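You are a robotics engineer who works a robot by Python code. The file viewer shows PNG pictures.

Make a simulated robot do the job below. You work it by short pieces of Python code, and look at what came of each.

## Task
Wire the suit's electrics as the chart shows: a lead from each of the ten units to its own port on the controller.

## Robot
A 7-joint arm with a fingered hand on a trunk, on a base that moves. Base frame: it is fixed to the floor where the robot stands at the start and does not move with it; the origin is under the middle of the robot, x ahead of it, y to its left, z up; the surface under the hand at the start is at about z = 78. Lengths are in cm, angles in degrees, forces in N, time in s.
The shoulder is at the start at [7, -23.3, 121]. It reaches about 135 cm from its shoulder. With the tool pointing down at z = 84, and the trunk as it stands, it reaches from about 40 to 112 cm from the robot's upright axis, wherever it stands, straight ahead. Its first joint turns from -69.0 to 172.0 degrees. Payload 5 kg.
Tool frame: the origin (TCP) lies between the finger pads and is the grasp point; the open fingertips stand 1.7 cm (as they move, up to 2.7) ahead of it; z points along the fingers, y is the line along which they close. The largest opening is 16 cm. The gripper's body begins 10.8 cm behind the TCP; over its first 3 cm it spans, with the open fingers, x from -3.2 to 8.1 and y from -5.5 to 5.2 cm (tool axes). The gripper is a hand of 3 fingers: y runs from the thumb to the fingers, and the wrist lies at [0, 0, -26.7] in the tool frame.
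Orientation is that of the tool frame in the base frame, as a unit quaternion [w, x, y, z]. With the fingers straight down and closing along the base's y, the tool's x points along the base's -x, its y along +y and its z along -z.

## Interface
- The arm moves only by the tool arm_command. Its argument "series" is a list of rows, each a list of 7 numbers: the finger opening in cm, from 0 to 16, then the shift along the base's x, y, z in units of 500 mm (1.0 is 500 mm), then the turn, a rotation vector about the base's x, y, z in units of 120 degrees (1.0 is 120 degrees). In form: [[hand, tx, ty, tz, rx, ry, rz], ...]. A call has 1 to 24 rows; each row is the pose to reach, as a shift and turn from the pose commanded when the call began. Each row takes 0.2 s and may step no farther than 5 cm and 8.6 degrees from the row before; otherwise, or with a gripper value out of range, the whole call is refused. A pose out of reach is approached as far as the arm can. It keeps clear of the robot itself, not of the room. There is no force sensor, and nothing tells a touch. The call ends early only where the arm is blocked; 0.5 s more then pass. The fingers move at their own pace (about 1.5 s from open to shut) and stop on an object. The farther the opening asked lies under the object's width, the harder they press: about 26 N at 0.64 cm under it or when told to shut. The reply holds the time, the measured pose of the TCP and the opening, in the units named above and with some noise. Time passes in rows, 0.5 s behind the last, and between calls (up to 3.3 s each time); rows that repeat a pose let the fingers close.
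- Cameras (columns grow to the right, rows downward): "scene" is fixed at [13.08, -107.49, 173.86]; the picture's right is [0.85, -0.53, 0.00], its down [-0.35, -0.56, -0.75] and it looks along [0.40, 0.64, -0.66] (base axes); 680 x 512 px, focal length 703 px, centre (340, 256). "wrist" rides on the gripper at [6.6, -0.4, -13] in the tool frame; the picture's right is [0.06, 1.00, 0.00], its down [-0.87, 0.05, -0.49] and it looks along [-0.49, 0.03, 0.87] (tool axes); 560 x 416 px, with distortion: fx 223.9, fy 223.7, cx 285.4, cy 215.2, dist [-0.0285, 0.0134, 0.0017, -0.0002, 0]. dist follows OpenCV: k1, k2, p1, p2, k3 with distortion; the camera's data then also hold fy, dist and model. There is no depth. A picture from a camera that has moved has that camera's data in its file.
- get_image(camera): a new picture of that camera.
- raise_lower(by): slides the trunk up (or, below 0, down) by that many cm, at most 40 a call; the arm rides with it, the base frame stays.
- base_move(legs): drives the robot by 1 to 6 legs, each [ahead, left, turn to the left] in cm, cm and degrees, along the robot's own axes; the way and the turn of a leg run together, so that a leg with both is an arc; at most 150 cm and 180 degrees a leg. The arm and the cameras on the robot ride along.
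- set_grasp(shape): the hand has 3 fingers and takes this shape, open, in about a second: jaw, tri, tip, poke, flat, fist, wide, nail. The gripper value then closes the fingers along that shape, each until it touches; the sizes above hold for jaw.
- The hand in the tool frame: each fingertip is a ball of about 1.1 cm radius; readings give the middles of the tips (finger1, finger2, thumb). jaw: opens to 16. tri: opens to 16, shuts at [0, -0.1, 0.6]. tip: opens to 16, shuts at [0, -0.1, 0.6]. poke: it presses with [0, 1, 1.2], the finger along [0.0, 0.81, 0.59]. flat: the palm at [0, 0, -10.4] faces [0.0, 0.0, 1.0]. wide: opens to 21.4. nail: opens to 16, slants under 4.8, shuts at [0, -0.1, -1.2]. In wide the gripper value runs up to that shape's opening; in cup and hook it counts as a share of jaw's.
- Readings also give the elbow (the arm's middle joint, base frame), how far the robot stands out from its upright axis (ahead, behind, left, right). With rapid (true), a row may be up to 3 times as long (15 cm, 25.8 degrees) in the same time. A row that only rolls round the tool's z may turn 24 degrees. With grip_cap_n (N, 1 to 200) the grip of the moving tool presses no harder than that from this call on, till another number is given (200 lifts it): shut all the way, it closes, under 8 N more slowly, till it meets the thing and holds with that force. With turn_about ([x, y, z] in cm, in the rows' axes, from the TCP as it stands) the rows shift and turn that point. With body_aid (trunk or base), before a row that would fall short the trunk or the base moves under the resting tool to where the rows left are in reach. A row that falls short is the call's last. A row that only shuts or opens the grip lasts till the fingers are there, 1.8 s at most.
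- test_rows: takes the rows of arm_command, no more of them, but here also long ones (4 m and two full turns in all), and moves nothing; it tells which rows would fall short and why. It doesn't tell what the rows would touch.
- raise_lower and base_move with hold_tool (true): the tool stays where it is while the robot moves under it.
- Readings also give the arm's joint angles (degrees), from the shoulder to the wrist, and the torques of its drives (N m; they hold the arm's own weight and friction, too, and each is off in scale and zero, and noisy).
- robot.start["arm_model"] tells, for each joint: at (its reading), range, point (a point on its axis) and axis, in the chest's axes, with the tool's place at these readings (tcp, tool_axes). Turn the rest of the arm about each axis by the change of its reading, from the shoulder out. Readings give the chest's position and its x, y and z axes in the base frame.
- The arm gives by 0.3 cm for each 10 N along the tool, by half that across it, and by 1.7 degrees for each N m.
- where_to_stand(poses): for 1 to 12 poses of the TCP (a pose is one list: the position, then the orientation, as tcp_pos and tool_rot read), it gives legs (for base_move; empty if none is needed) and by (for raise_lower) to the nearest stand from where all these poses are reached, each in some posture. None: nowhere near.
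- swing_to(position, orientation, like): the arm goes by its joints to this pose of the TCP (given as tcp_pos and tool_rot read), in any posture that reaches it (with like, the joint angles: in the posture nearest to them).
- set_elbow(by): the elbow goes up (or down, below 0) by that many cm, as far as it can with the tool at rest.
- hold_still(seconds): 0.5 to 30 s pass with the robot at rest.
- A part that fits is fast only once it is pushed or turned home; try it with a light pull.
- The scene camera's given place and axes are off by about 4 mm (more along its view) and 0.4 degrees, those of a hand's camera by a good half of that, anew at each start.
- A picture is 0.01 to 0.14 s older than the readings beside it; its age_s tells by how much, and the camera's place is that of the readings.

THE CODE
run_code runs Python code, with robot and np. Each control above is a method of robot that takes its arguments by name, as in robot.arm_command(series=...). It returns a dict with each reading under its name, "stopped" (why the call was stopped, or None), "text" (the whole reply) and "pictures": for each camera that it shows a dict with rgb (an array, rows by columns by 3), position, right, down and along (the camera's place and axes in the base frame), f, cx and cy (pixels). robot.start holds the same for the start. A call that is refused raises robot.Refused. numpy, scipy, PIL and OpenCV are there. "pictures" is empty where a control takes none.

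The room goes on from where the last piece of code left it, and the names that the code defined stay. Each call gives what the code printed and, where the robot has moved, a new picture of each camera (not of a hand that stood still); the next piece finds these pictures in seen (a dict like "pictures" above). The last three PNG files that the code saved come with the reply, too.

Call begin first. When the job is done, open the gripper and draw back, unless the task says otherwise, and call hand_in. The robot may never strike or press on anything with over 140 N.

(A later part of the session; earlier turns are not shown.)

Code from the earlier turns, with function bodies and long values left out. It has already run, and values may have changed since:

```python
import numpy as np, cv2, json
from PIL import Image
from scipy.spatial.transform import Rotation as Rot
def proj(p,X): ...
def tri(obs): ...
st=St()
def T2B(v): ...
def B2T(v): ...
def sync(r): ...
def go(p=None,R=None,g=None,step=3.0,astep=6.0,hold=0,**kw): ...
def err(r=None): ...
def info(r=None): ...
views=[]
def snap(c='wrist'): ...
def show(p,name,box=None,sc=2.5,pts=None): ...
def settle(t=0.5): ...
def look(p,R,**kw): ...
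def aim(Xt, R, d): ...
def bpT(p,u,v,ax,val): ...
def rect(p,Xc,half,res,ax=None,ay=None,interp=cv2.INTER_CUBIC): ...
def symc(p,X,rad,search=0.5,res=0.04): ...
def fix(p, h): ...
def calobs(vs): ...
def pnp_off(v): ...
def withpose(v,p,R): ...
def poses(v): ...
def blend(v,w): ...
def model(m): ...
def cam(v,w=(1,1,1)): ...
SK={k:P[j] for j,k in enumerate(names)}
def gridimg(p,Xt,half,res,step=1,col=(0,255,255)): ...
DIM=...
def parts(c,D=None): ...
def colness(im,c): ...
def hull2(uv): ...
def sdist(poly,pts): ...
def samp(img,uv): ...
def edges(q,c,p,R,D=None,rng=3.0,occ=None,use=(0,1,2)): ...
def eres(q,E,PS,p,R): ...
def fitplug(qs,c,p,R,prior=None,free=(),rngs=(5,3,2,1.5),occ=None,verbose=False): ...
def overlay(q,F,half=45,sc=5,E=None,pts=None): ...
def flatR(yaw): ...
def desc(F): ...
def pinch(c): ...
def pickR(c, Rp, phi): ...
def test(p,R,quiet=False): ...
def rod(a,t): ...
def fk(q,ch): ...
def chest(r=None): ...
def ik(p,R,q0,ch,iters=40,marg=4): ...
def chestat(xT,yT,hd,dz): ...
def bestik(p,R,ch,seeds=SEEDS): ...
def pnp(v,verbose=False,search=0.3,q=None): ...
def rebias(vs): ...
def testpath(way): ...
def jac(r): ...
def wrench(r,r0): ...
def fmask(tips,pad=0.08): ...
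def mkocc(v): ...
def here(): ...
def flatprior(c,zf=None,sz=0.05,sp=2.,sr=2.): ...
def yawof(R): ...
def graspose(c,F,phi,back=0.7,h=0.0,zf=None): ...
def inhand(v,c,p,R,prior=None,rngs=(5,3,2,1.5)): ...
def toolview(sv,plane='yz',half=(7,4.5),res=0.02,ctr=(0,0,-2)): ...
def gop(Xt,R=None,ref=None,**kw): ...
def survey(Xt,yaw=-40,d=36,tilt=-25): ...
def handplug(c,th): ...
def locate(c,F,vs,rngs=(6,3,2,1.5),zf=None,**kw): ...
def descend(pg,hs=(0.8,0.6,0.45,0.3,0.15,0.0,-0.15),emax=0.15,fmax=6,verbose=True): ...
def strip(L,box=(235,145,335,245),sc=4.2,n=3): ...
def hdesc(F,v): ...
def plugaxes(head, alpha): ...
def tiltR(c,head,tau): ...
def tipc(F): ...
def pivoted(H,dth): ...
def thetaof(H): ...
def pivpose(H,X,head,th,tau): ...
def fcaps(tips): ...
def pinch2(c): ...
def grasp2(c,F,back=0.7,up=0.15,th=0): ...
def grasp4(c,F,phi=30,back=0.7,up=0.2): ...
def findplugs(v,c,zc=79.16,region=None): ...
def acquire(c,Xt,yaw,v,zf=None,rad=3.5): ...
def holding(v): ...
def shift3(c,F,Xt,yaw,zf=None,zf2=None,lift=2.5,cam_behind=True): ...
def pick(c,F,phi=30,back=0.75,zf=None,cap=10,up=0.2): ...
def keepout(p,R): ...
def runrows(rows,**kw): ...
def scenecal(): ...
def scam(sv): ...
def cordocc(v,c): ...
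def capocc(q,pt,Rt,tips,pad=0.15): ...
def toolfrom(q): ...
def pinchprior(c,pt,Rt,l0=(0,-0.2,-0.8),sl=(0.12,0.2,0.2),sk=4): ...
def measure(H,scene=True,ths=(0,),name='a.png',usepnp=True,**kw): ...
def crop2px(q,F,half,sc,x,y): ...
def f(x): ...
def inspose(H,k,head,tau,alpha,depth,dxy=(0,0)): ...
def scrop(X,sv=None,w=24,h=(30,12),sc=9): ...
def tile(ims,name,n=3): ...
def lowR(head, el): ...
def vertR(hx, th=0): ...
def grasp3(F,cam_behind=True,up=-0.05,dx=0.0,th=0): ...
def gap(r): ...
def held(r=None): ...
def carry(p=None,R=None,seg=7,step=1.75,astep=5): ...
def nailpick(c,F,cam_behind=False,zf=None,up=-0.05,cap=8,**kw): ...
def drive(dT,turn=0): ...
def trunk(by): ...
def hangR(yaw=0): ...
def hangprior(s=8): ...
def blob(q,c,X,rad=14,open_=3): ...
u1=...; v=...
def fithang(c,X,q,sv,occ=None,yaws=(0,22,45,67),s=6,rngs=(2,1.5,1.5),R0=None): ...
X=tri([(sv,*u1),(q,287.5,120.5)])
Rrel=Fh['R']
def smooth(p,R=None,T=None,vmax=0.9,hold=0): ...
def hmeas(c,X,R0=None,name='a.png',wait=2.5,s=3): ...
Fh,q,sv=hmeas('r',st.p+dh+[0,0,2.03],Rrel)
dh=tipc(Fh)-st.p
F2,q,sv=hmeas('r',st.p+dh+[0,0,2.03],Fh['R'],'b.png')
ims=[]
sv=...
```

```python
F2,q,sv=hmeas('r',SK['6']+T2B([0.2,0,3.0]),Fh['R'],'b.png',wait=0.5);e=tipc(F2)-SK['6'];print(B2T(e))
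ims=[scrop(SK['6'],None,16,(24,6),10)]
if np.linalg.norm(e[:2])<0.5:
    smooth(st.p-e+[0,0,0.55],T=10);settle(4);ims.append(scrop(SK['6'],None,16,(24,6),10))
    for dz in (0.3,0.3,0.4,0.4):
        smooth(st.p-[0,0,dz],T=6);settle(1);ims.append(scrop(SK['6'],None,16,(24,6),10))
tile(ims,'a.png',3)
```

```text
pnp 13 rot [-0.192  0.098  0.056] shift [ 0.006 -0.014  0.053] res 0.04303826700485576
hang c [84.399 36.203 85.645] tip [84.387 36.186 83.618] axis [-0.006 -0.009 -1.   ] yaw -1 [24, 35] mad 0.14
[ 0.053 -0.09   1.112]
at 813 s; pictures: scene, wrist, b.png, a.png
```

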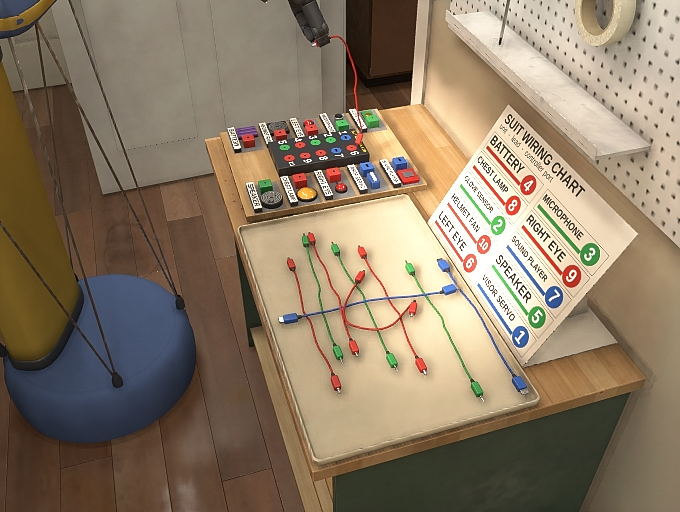

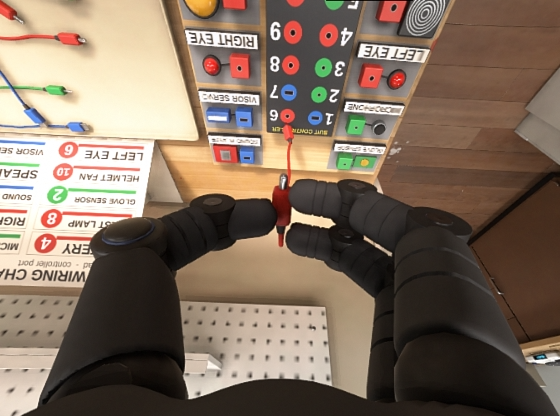

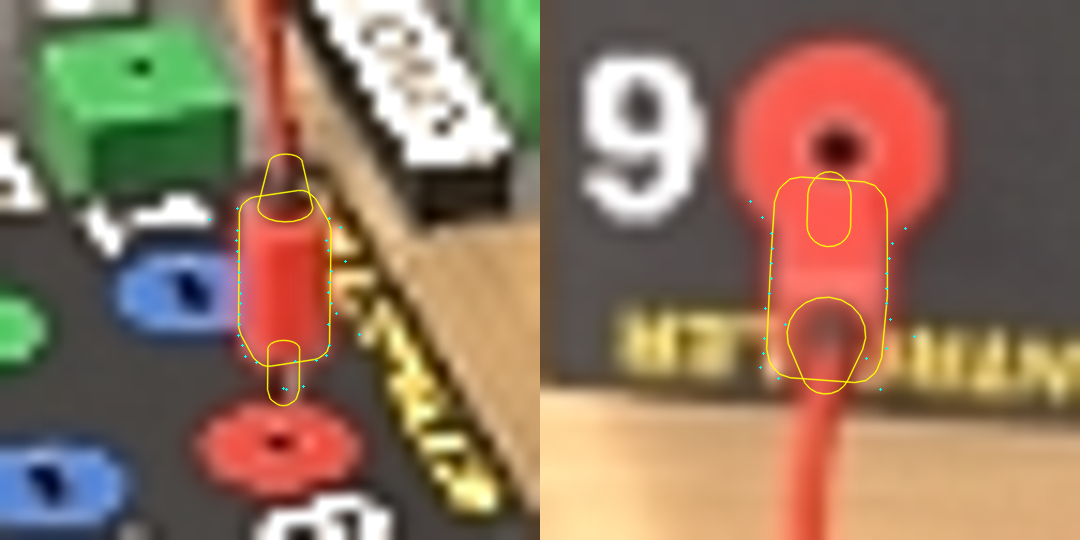

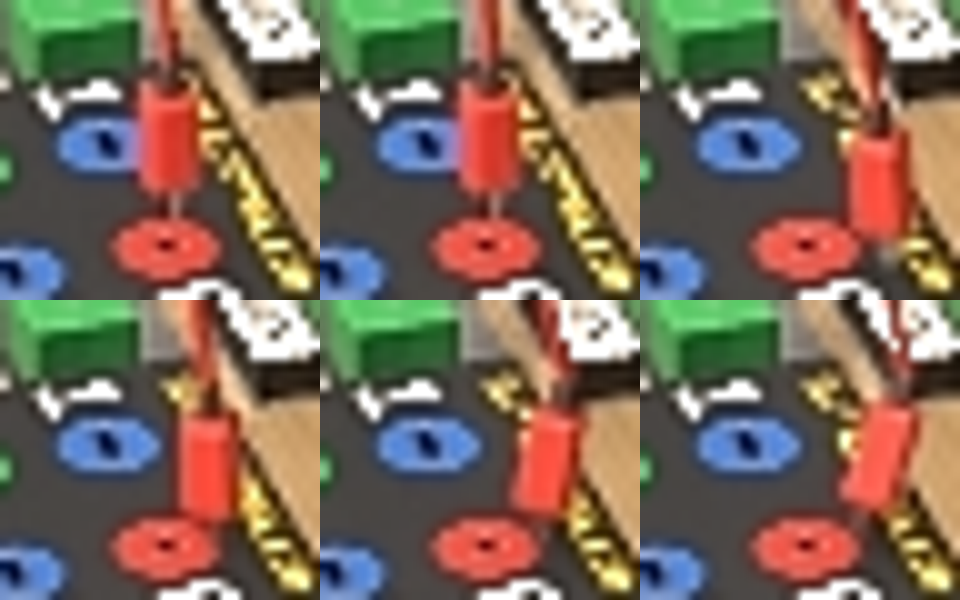

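```python
import inspect
print(DIM)
print(B2T(st.p), st.R, st.g if hasattr(st,'g') else None)
```

```text
{'r': {'w': 1.275, 'h': 1.275, 'L': 2.555, 'rr': 0.28, 'lp': 1.0, 'rp': 0.25, 'lr': 0.8, 'r0': 0.43, 'r1': 0.26}, 'g': {'w': 1.275, 'h': 1.275, 'L': 2.555, 'rr': 0.28, 'lp': 1.4, 'rp': 0.175, 'lr': 0.8, 'r0': 0.43, 'r1': 0.26}, 'b': {'w': 1.62, 'h': 1.2, 'L': 2.55, 'rr': 0.24, 'lp': 0.9, 'rp': 0.22, 'pw': 0.6, 'lr': 0.8, 'r0': 0.43, 'r1': 0.26}}
[ 77.293  36.117 110.295] [[-0.905  0.268  0.33 ]
 [ 0.252  0.963 -0.092]
 [-0.342  0.    -0.94 ]] 0
at 813 s; pictures: none, as the robot has not moved
```

```python
sv=snap('scene'); v=here()
from PIL import Image
Image.fromarray(sv['rgb']).resize((1360,1024),Image.BICUBIC).save('s.png')
Image.fromarray(v['rgb']).resize((1120,832),Image.BICUBIC).save('w.png')
```

```text
at 813 s; pictures: scene, wrist, s.png, w.png
```

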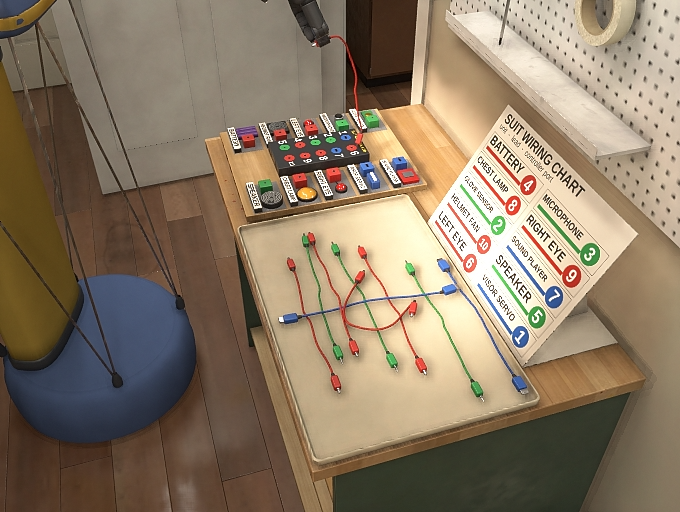

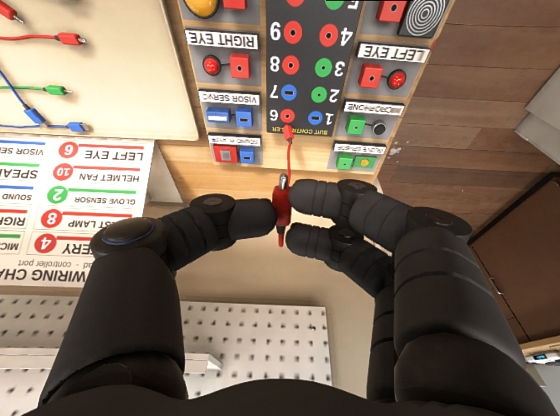

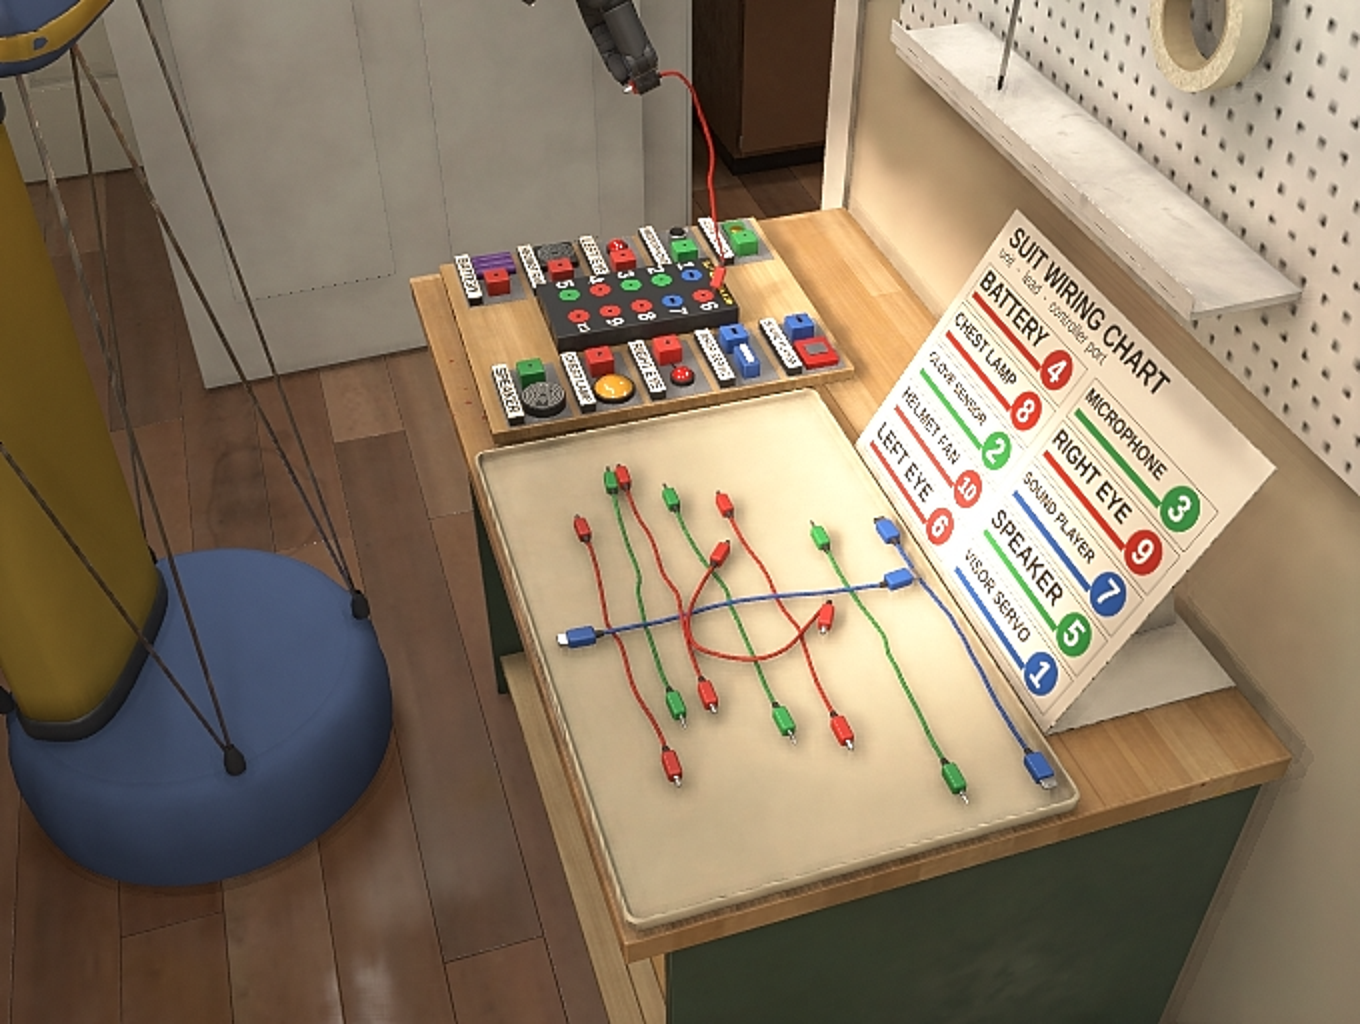

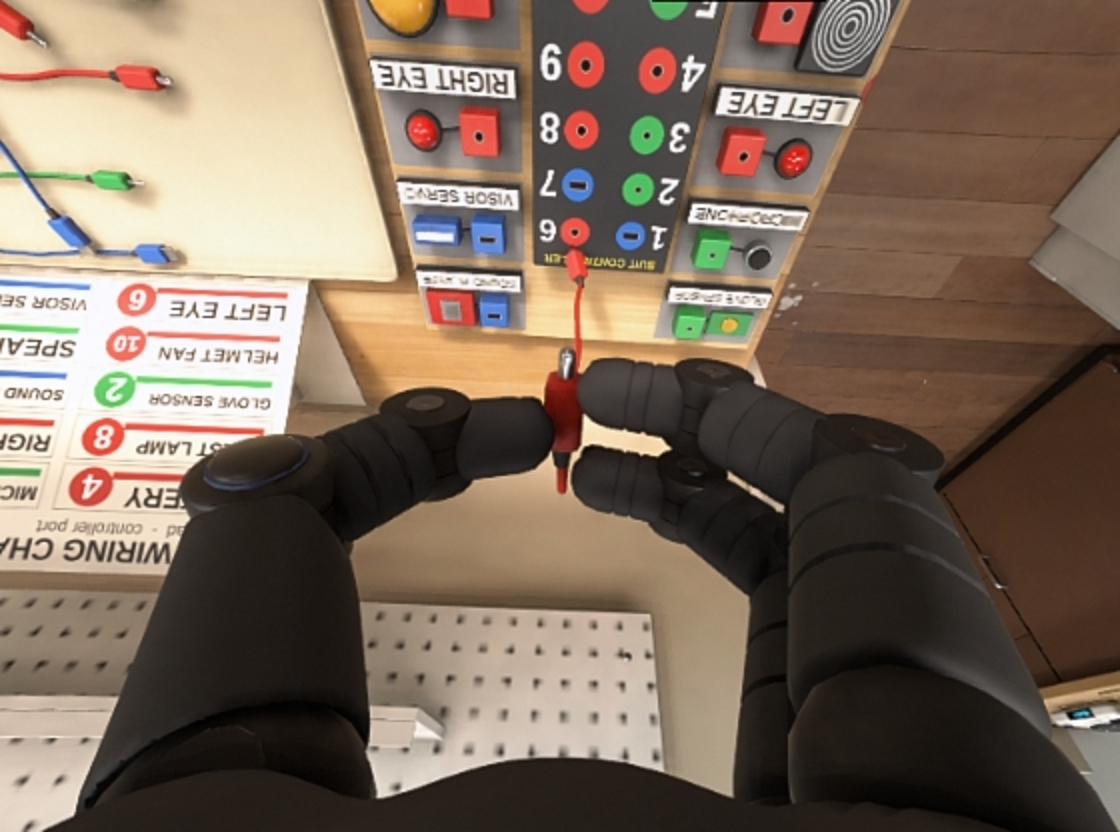

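```python
def wcrop(X,v=None,half=21,sc=9):
    v=v or here();u=proj(cam(v),X);return show(v,None,(u[0]-24,u[1]-half,u[0]+24,u[1]+half),sc)
X6=SK['6']
ims=[]
def two(X):
    a=scrop(X);b=wcrop(X+[0,0,1]);h=min(a.shape[0],b.shape[0]);w=min(a.shape[1],b.shape[1]);return a[:h,:w],b[:h,:w]
A=[two(X6)]
smooth(st.p+T2B([-0.7,0.1,0.3]),T=1.5);A.append(two(X6))
smooth(st.p+T2B([-0.7,0,0.0]),T=1.5);A.append(two(X6))
tile([a for a,b in A]+[b for a,b in A],'a.png',3)
print(B2T(st.p))
```

```text
[ 76.243  36.192 110.52 ]
at 817 s; pictures: scene, wrist, a.png
```

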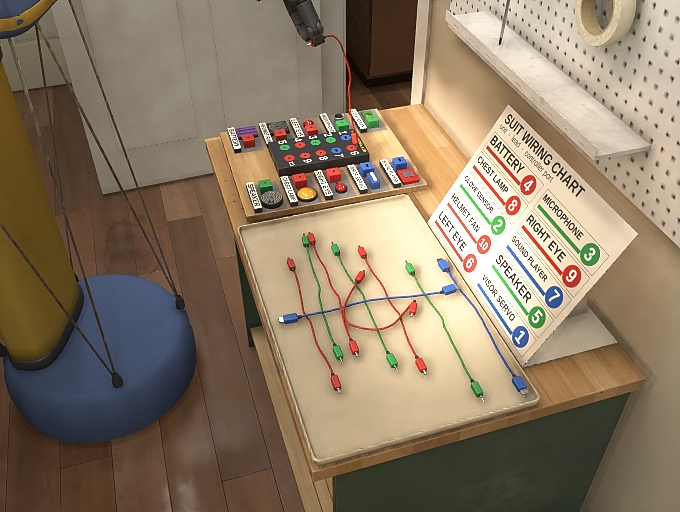

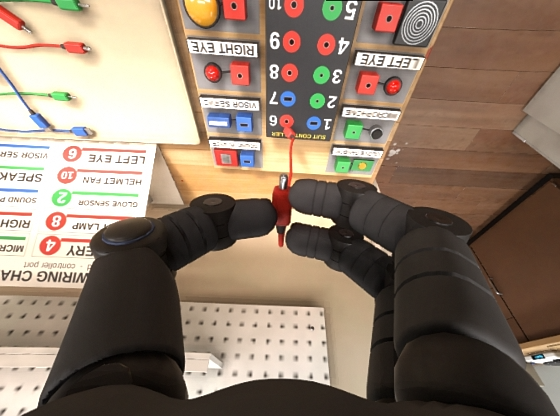

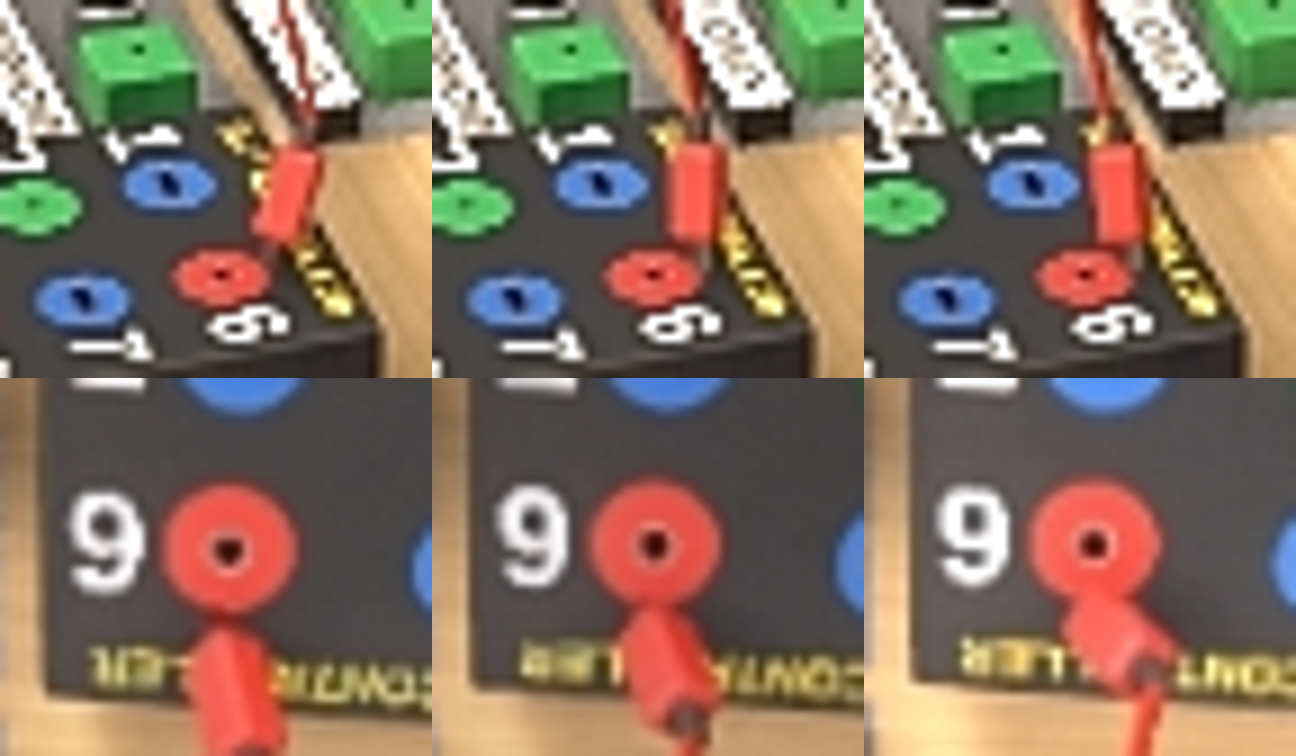

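```python
def meas(c,X,R0=None,s=20,name=None):
    v=here();q=pnp(v)[0];q.pop('f32',None);sv=scam(snap('scene'))
    F=fithang(c,X,q,sv,R0=R0,s=s,rngs=(4,3,2,1.5,1.5))
    im=np.vstack([overlay(sv,F,16,12,F['Es'][1]),overlay(q,F,16,12,F['Es'][0])])
    return F,im
F,im=meas('r',T2B([85.4,36.6,84.7]));ims=[im]
for k in range(2):
    smooth(st.p+[0,0,0.15],T=3);F,im=meas('r',F['p'],F['R']);ims.append(im);print(B2T(st.p))
tile(ims,'a.png',3)
```

```text
hang c [85.399 36.856 84.578] tip [85.491 36.118 82.692] axis [ 0.045 -0.364 -0.93 ] yaw 50 [23, 38] mad 0.16
hang c [85.35  36.674 84.65 ] tip [85.418 36.179 82.685] axis [ 0.033 -0.245 -0.969] yaw 44 [20, 37] mad 0.16
[ 76.243  36.192 110.67 ]
hang c [85.171 36.395 84.691] tip [85.454 36.077 82.709] axis [ 0.139 -0.157 -0.978] yaw 52 [18, 34] mad 0.15
[ 76.243  36.192 110.82 ]
at 820 s; pictures: scene, wrist, a.png
```

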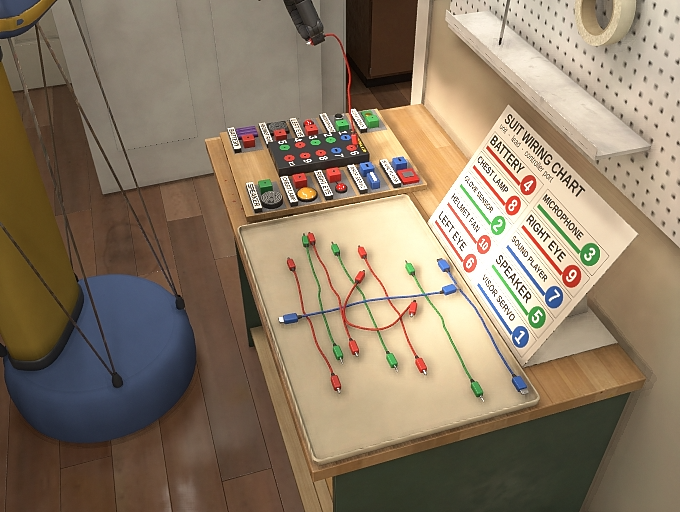

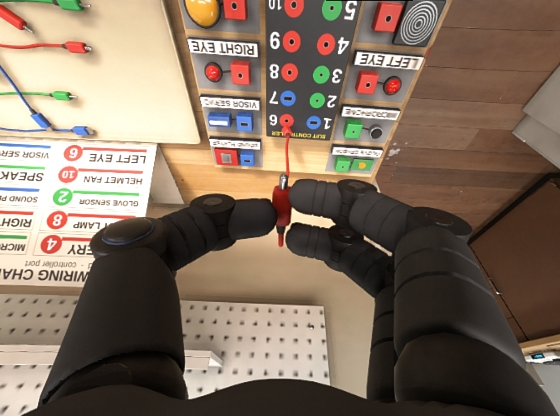

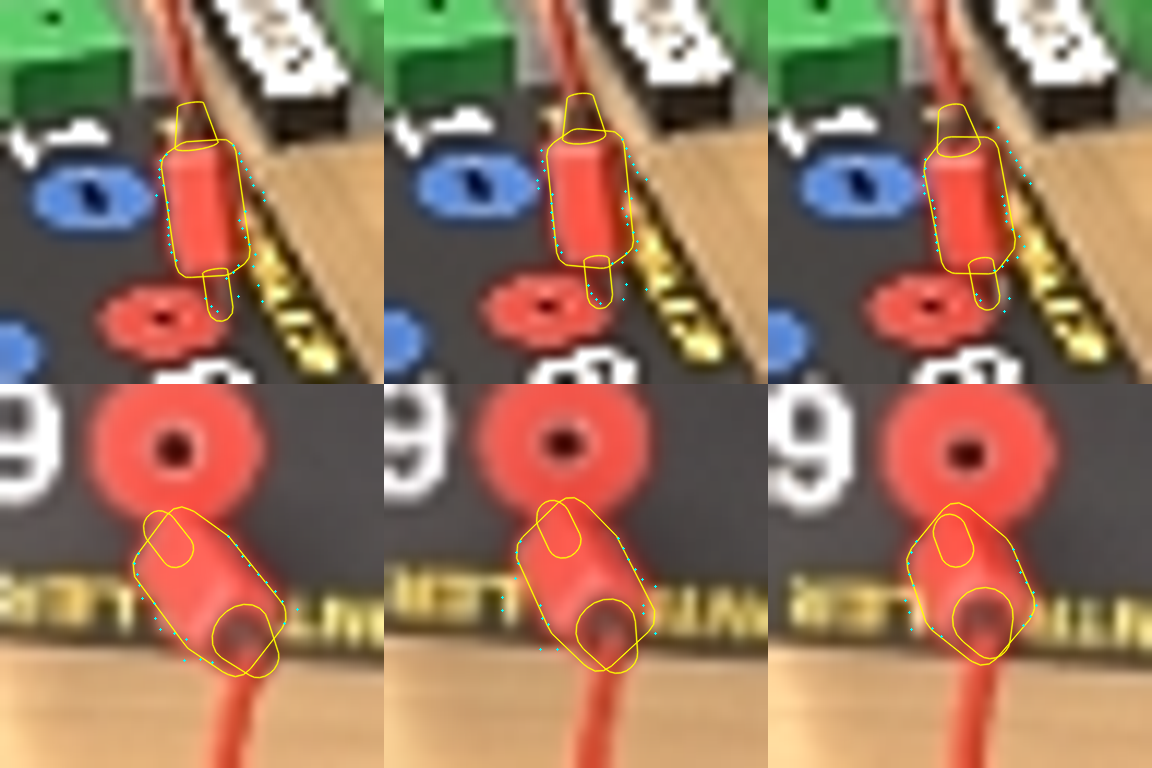

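```python
ims=[]
for k in range(4):
    smooth(st.p+[0,0,0.06],T=2);F,im=meas('r',F['p'],F['R']);ims.append(im);print(B2T(st.p))
    if abs(B2T(tipc(F))[0]-85.45)>0.7: break
tile(ims,'a.png',len(ims))
```

```text
hang c [85.19  36.29  84.822] tip [85.312 36.147 82.803] axis [ 0.06  -0.071 -0.996] yaw 52 [19, 28] mad 0.30
[ 76.243  36.192 110.88 ]
hang c [85.211 36.222 84.726] tip [85.342 36.078 82.708] axis [ 0.065 -0.071 -0.995] yaw 44 [18, 33] mad 0.24
[ 76.243  36.192 110.94 ]
hang c [85.179 36.134 84.671] tip [85.358 36.131 82.651] axis [ 0.088 -0.002 -0.996] yaw 41 [19, 31] mad 0.25
[ 76.243  36.192 111.   ]
hang c [85.154 36.122 84.59 ] tip [85.459 36.204 82.588] axis [ 0.15   0.041 -0.988] yaw 31 [17, 30] mad 0.17
[ 76.243  36.192 111.06 ]
at 824 s; pictures: scene, wrist, a.png
```

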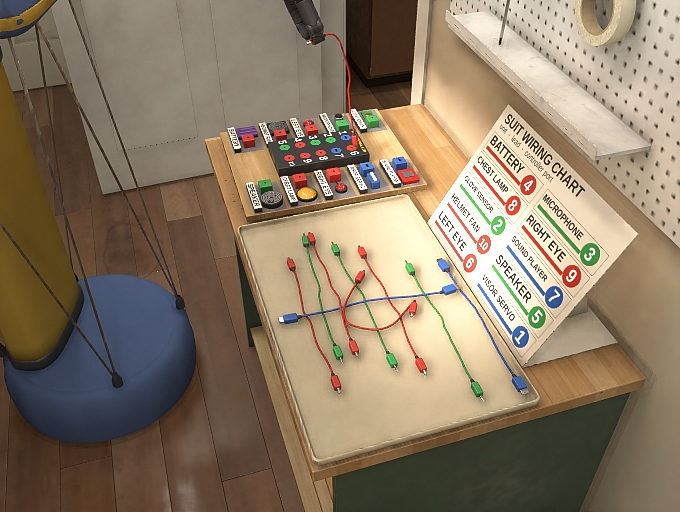

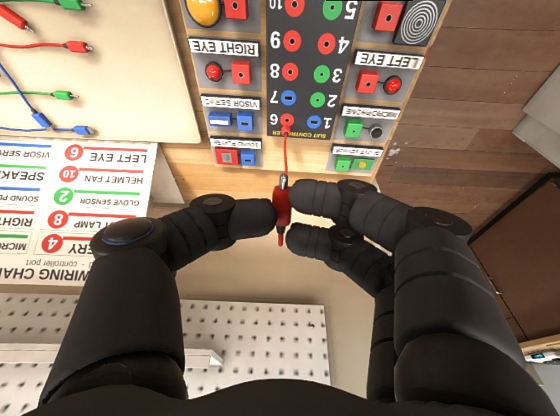

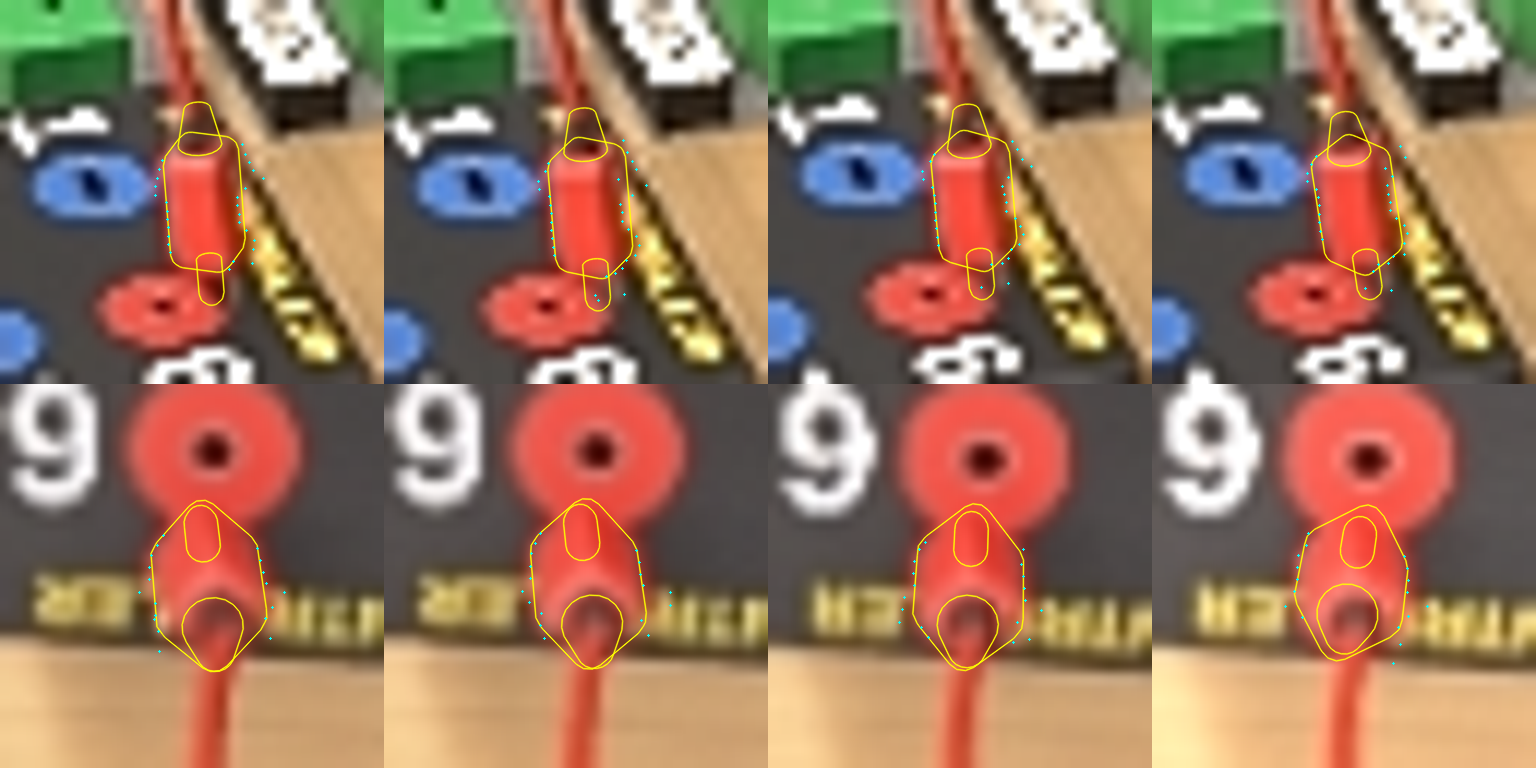

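```python
ims=[]
for k in range(4):
    smooth(st.p+[0,0,0.12],T=2);F,im=meas('r',F['p'],F['R']);ims.append(im);print(B2T(st.p))
    if abs(B2T(tipc(F))[0]-85.45)>0.7: break
tile(ims,'a.png',len(ims))
```

```text
hang c [84.613 36.153 84.626] tip [84.651 36.138 82.599] axis [ 0.019 -0.008 -1.   ] yaw 59 [16, 27] mad 0.10
[ 76.243  36.192 111.18 ]
at 826 s; pictures: scene, wrist, a.png
```

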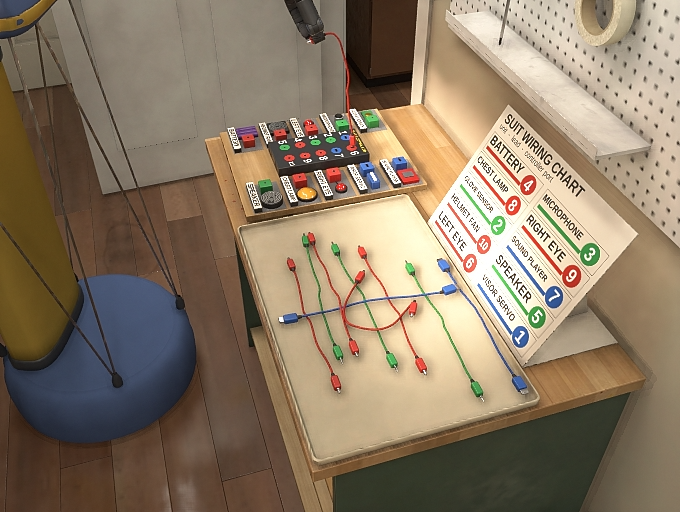

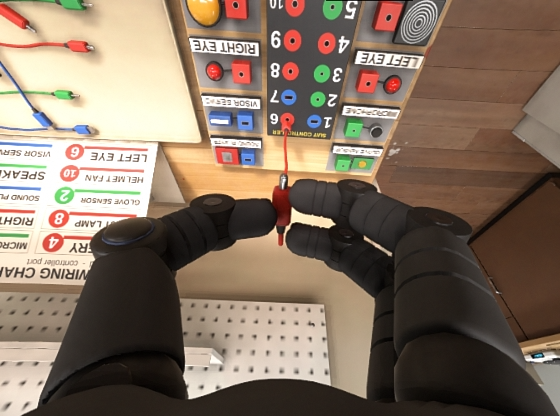

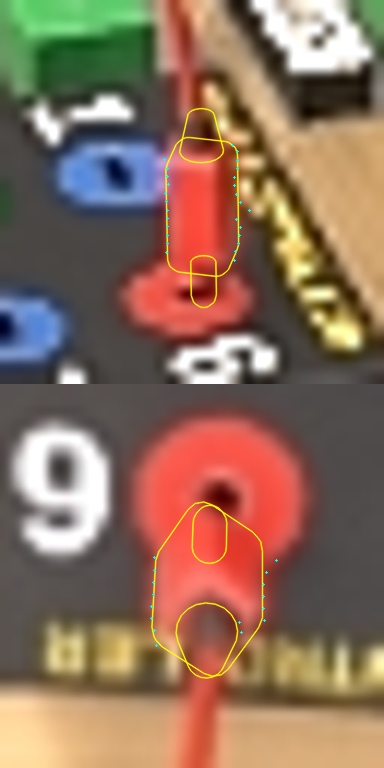

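```python
ims=[]
F,im=meas('r',F['p'],F['R']);ims.append(im)
smooth(st.p+T2B([0,0.3,0]),T=3);F,im=meas('r',F['p'],F['R']);ims.append(im);print(B2T(st.p))
settle(1);F,im=meas('r',F['p'],F['R']);ims.append(im)
tile(ims,'a.png',len(ims))
```

```text
hang c [84.573 36.138 84.722] tip [84.693 36.124 82.699] axis [ 0.059 -0.007 -0.998] yaw 59 [16, 28] mad 0.15
hang c [84.551 36.14  84.746] tip [84.701 36.114 82.725] axis [ 0.074 -0.013 -0.997] yaw 62 [18, 27] mad 0.11
[ 76.243  36.492 111.18 ]
hang c [84.566 36.143 84.814] tip [84.65  36.095 82.789] axis [ 0.041 -0.024 -0.999] yaw 59 [18, 28] mad 0.14
at 830 s; pictures: scene, wrist, a.png
```

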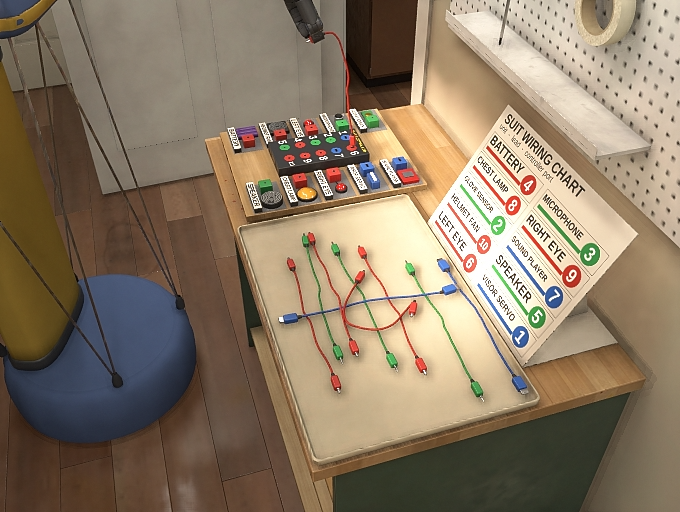

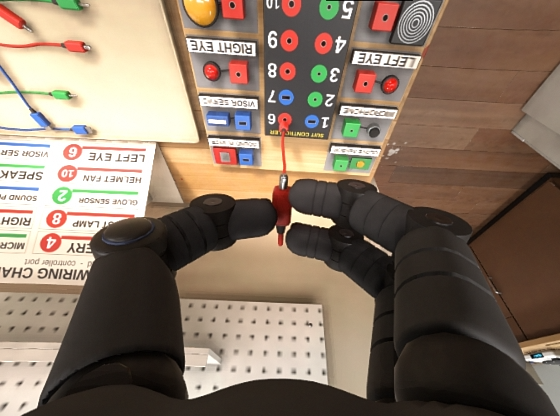

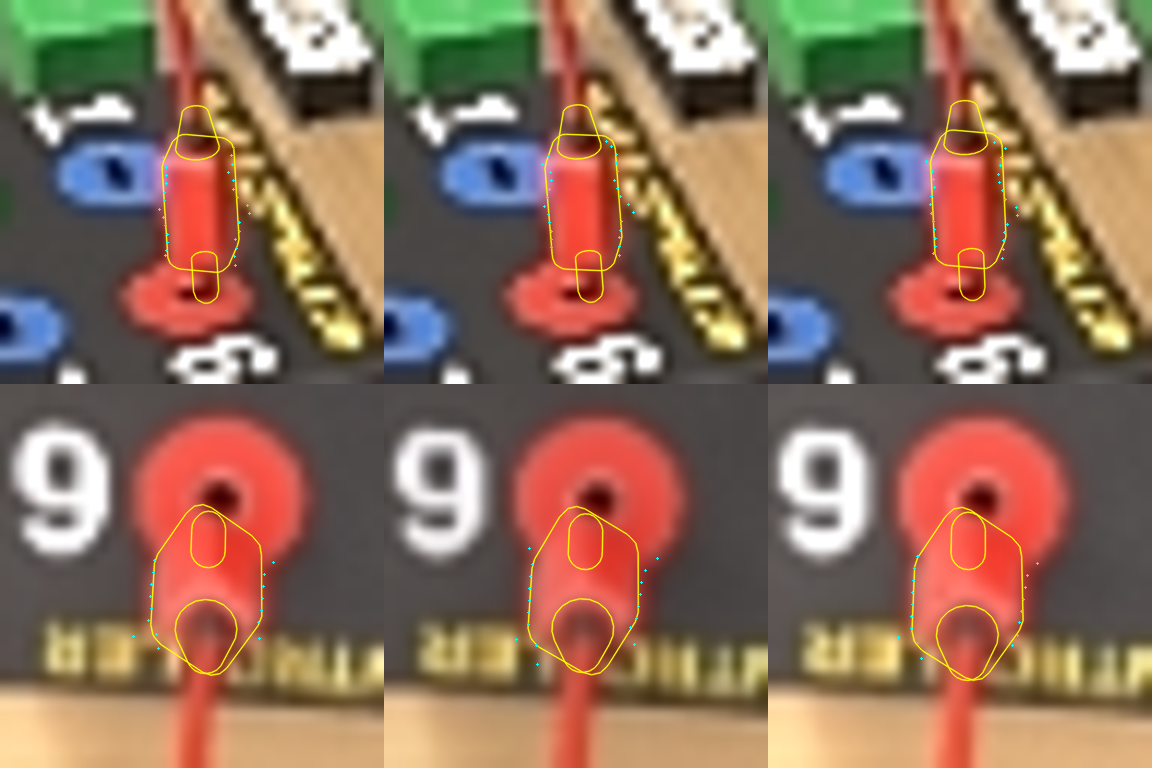

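```python
ims=[]
for k in range(4):
    smooth(st.p+T2B([-0.3,0.12,0.0]),T=3);F,im=meas('r',F['p'],F['R']);ims.append(im);print(B2T(st.p))
    if np.linalg.norm((tipc(F)-SK['6'])[:2])<0.2: break
tile(ims,'a.png',len(ims))
```

```text
hang c [84.055 36.267 84.938] tip [84.306 36.044 82.938] axis [ 0.124 -0.11  -0.986] yaw 49 [15, 31] mad 0.21
[ 75.943  36.612 111.18 ]
hang c [84.062 36.258 84.887] tip [84.292 36.01  82.887] axis [ 0.113 -0.122 -0.986] yaw 51 [14, 30] mad 0.17
[ 75.643  36.732 111.18 ]
hang c [84.006 35.989 83.565] tip [83.763 35.678 81.576] axis [-0.12  -0.153 -0.981] yaw 48 [19, 39] mad 0.18
[ 75.343  36.852 111.18 ]
hang c [84.24  35.952 83.142] tip [84.113 35.561 81.156] axis [-0.063 -0.193 -0.979] yaw 31 [19, 38] mad 0.28
[ 75.043  36.972 111.18 ]
at 836 s; pictures: scene, wrist, a.png
```

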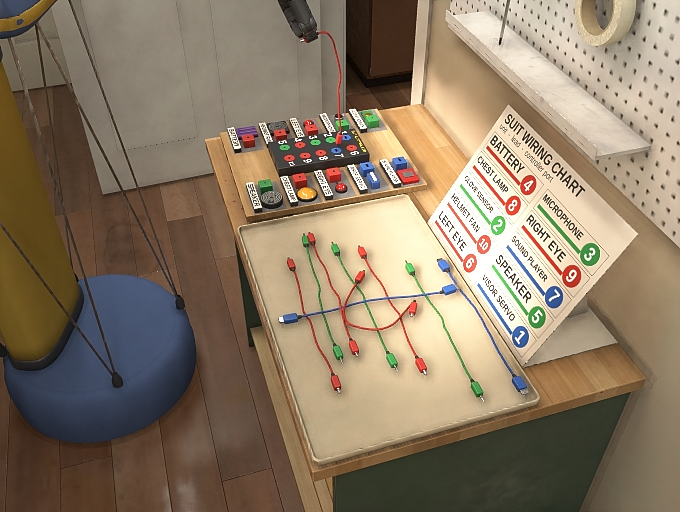

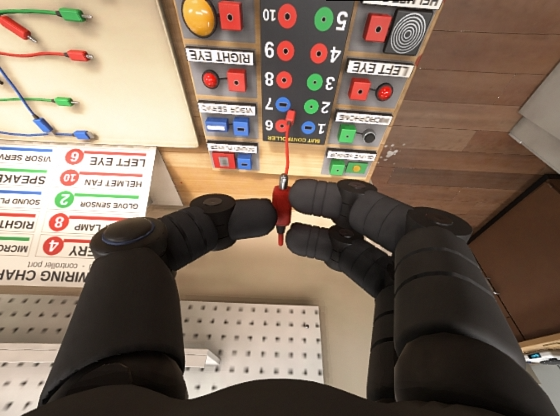

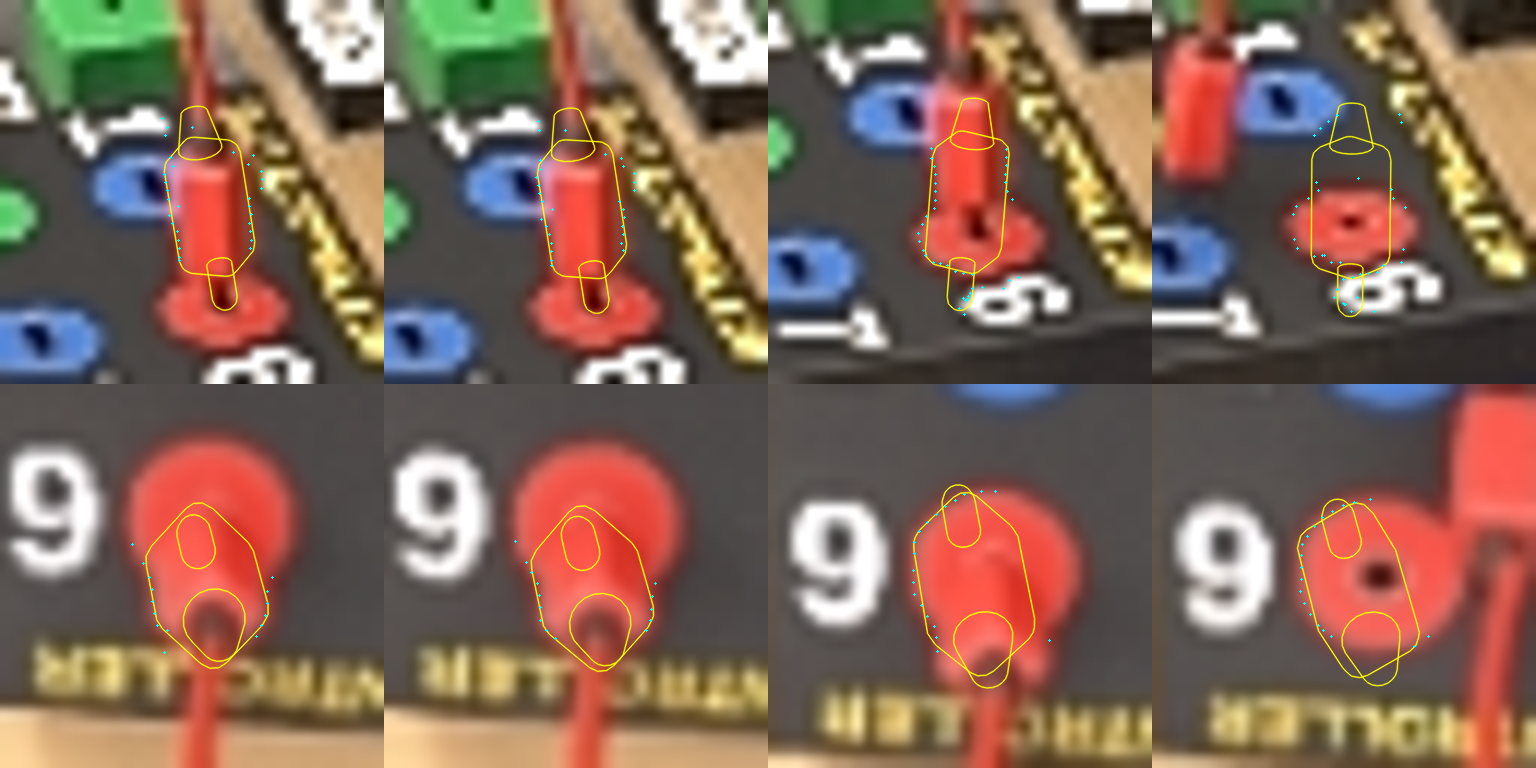

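```python
settle(2)
F,im=meas('r',T2B([82.2,37.4,84.8]));ims=[im]
F,im=meas('r',F['p']);ims.append(im)
tile(ims,'a.png',len(ims))
```

```text
hang c [81.707 37.716 84.76 ] tip [81.344 37.806 82.767] axis [-0.179  0.045 -0.983] yaw -1 [30, 44] mad 0.10
hang c [81.702 37.714 84.751] tip [81.36  37.833 82.756] axis [-0.169  0.059 -0.984] yaw 0 [29, 45] mad 0.08
at 840 s; pictures: scene, wrist, a.png
```

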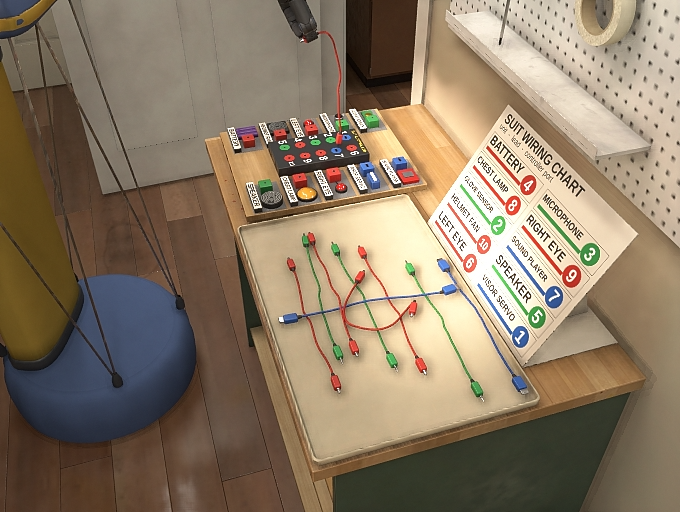

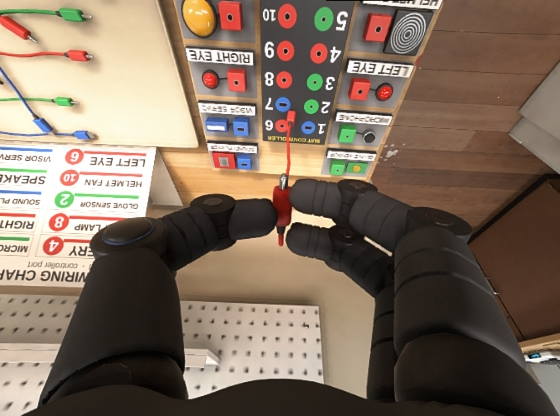

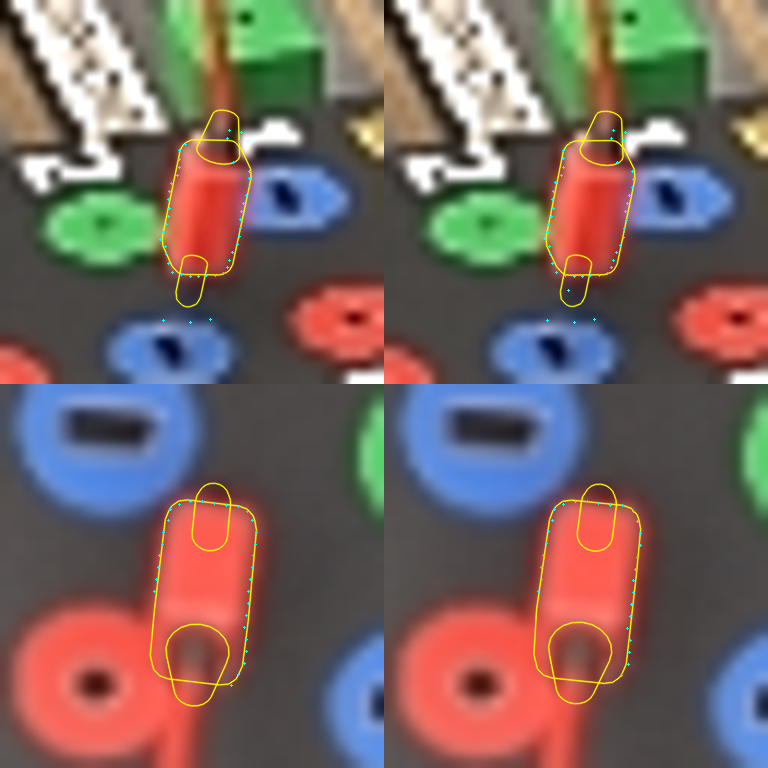

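```python
ims=[]
smooth(T2B([77.2,36.13,111.18]),T=10);F,im=meas('r',T2B([83.2,36.8,84.8]));ims.append(im);print(B2T(st.p))
for k in range(3):
    smooth(st.p+[0,0,0.1],T=3);F,im=meas('r',F['p'],F['R']);ims.append(im);print(B2T(st.p))
tile(ims,'a.png',len(ims))
```

```text
hang c [82.971 37.257 84.71 ] tip [82.435 37.463 82.765] axis [-0.264  0.102 -0.959] yaw 6 [26, 40] mad 0.10
[ 77.2   36.13 111.18]
hang c [82.943 37.211 84.771] tip [82.496 37.36  82.799] axis [-0.221  0.074 -0.973] yaw -3 [25, 41] mad 0.09
[ 77.2   36.13 111.28]
hang c [82.952 37.229 84.766] tip [82.482 37.353 82.798] axis [-0.232  0.061 -0.971] yaw -3 [24, 39] mad 0.12
[ 77.2   36.13 111.38]
hang c [82.954 37.221 84.771] tip [82.451 37.351 82.811] axis [-0.248  0.064 -0.967] yaw -4 [24, 41] mad 0.10
[ 77.2   36.13 111.48]
at 847 s; pictures: scene, wrist, a.png
```

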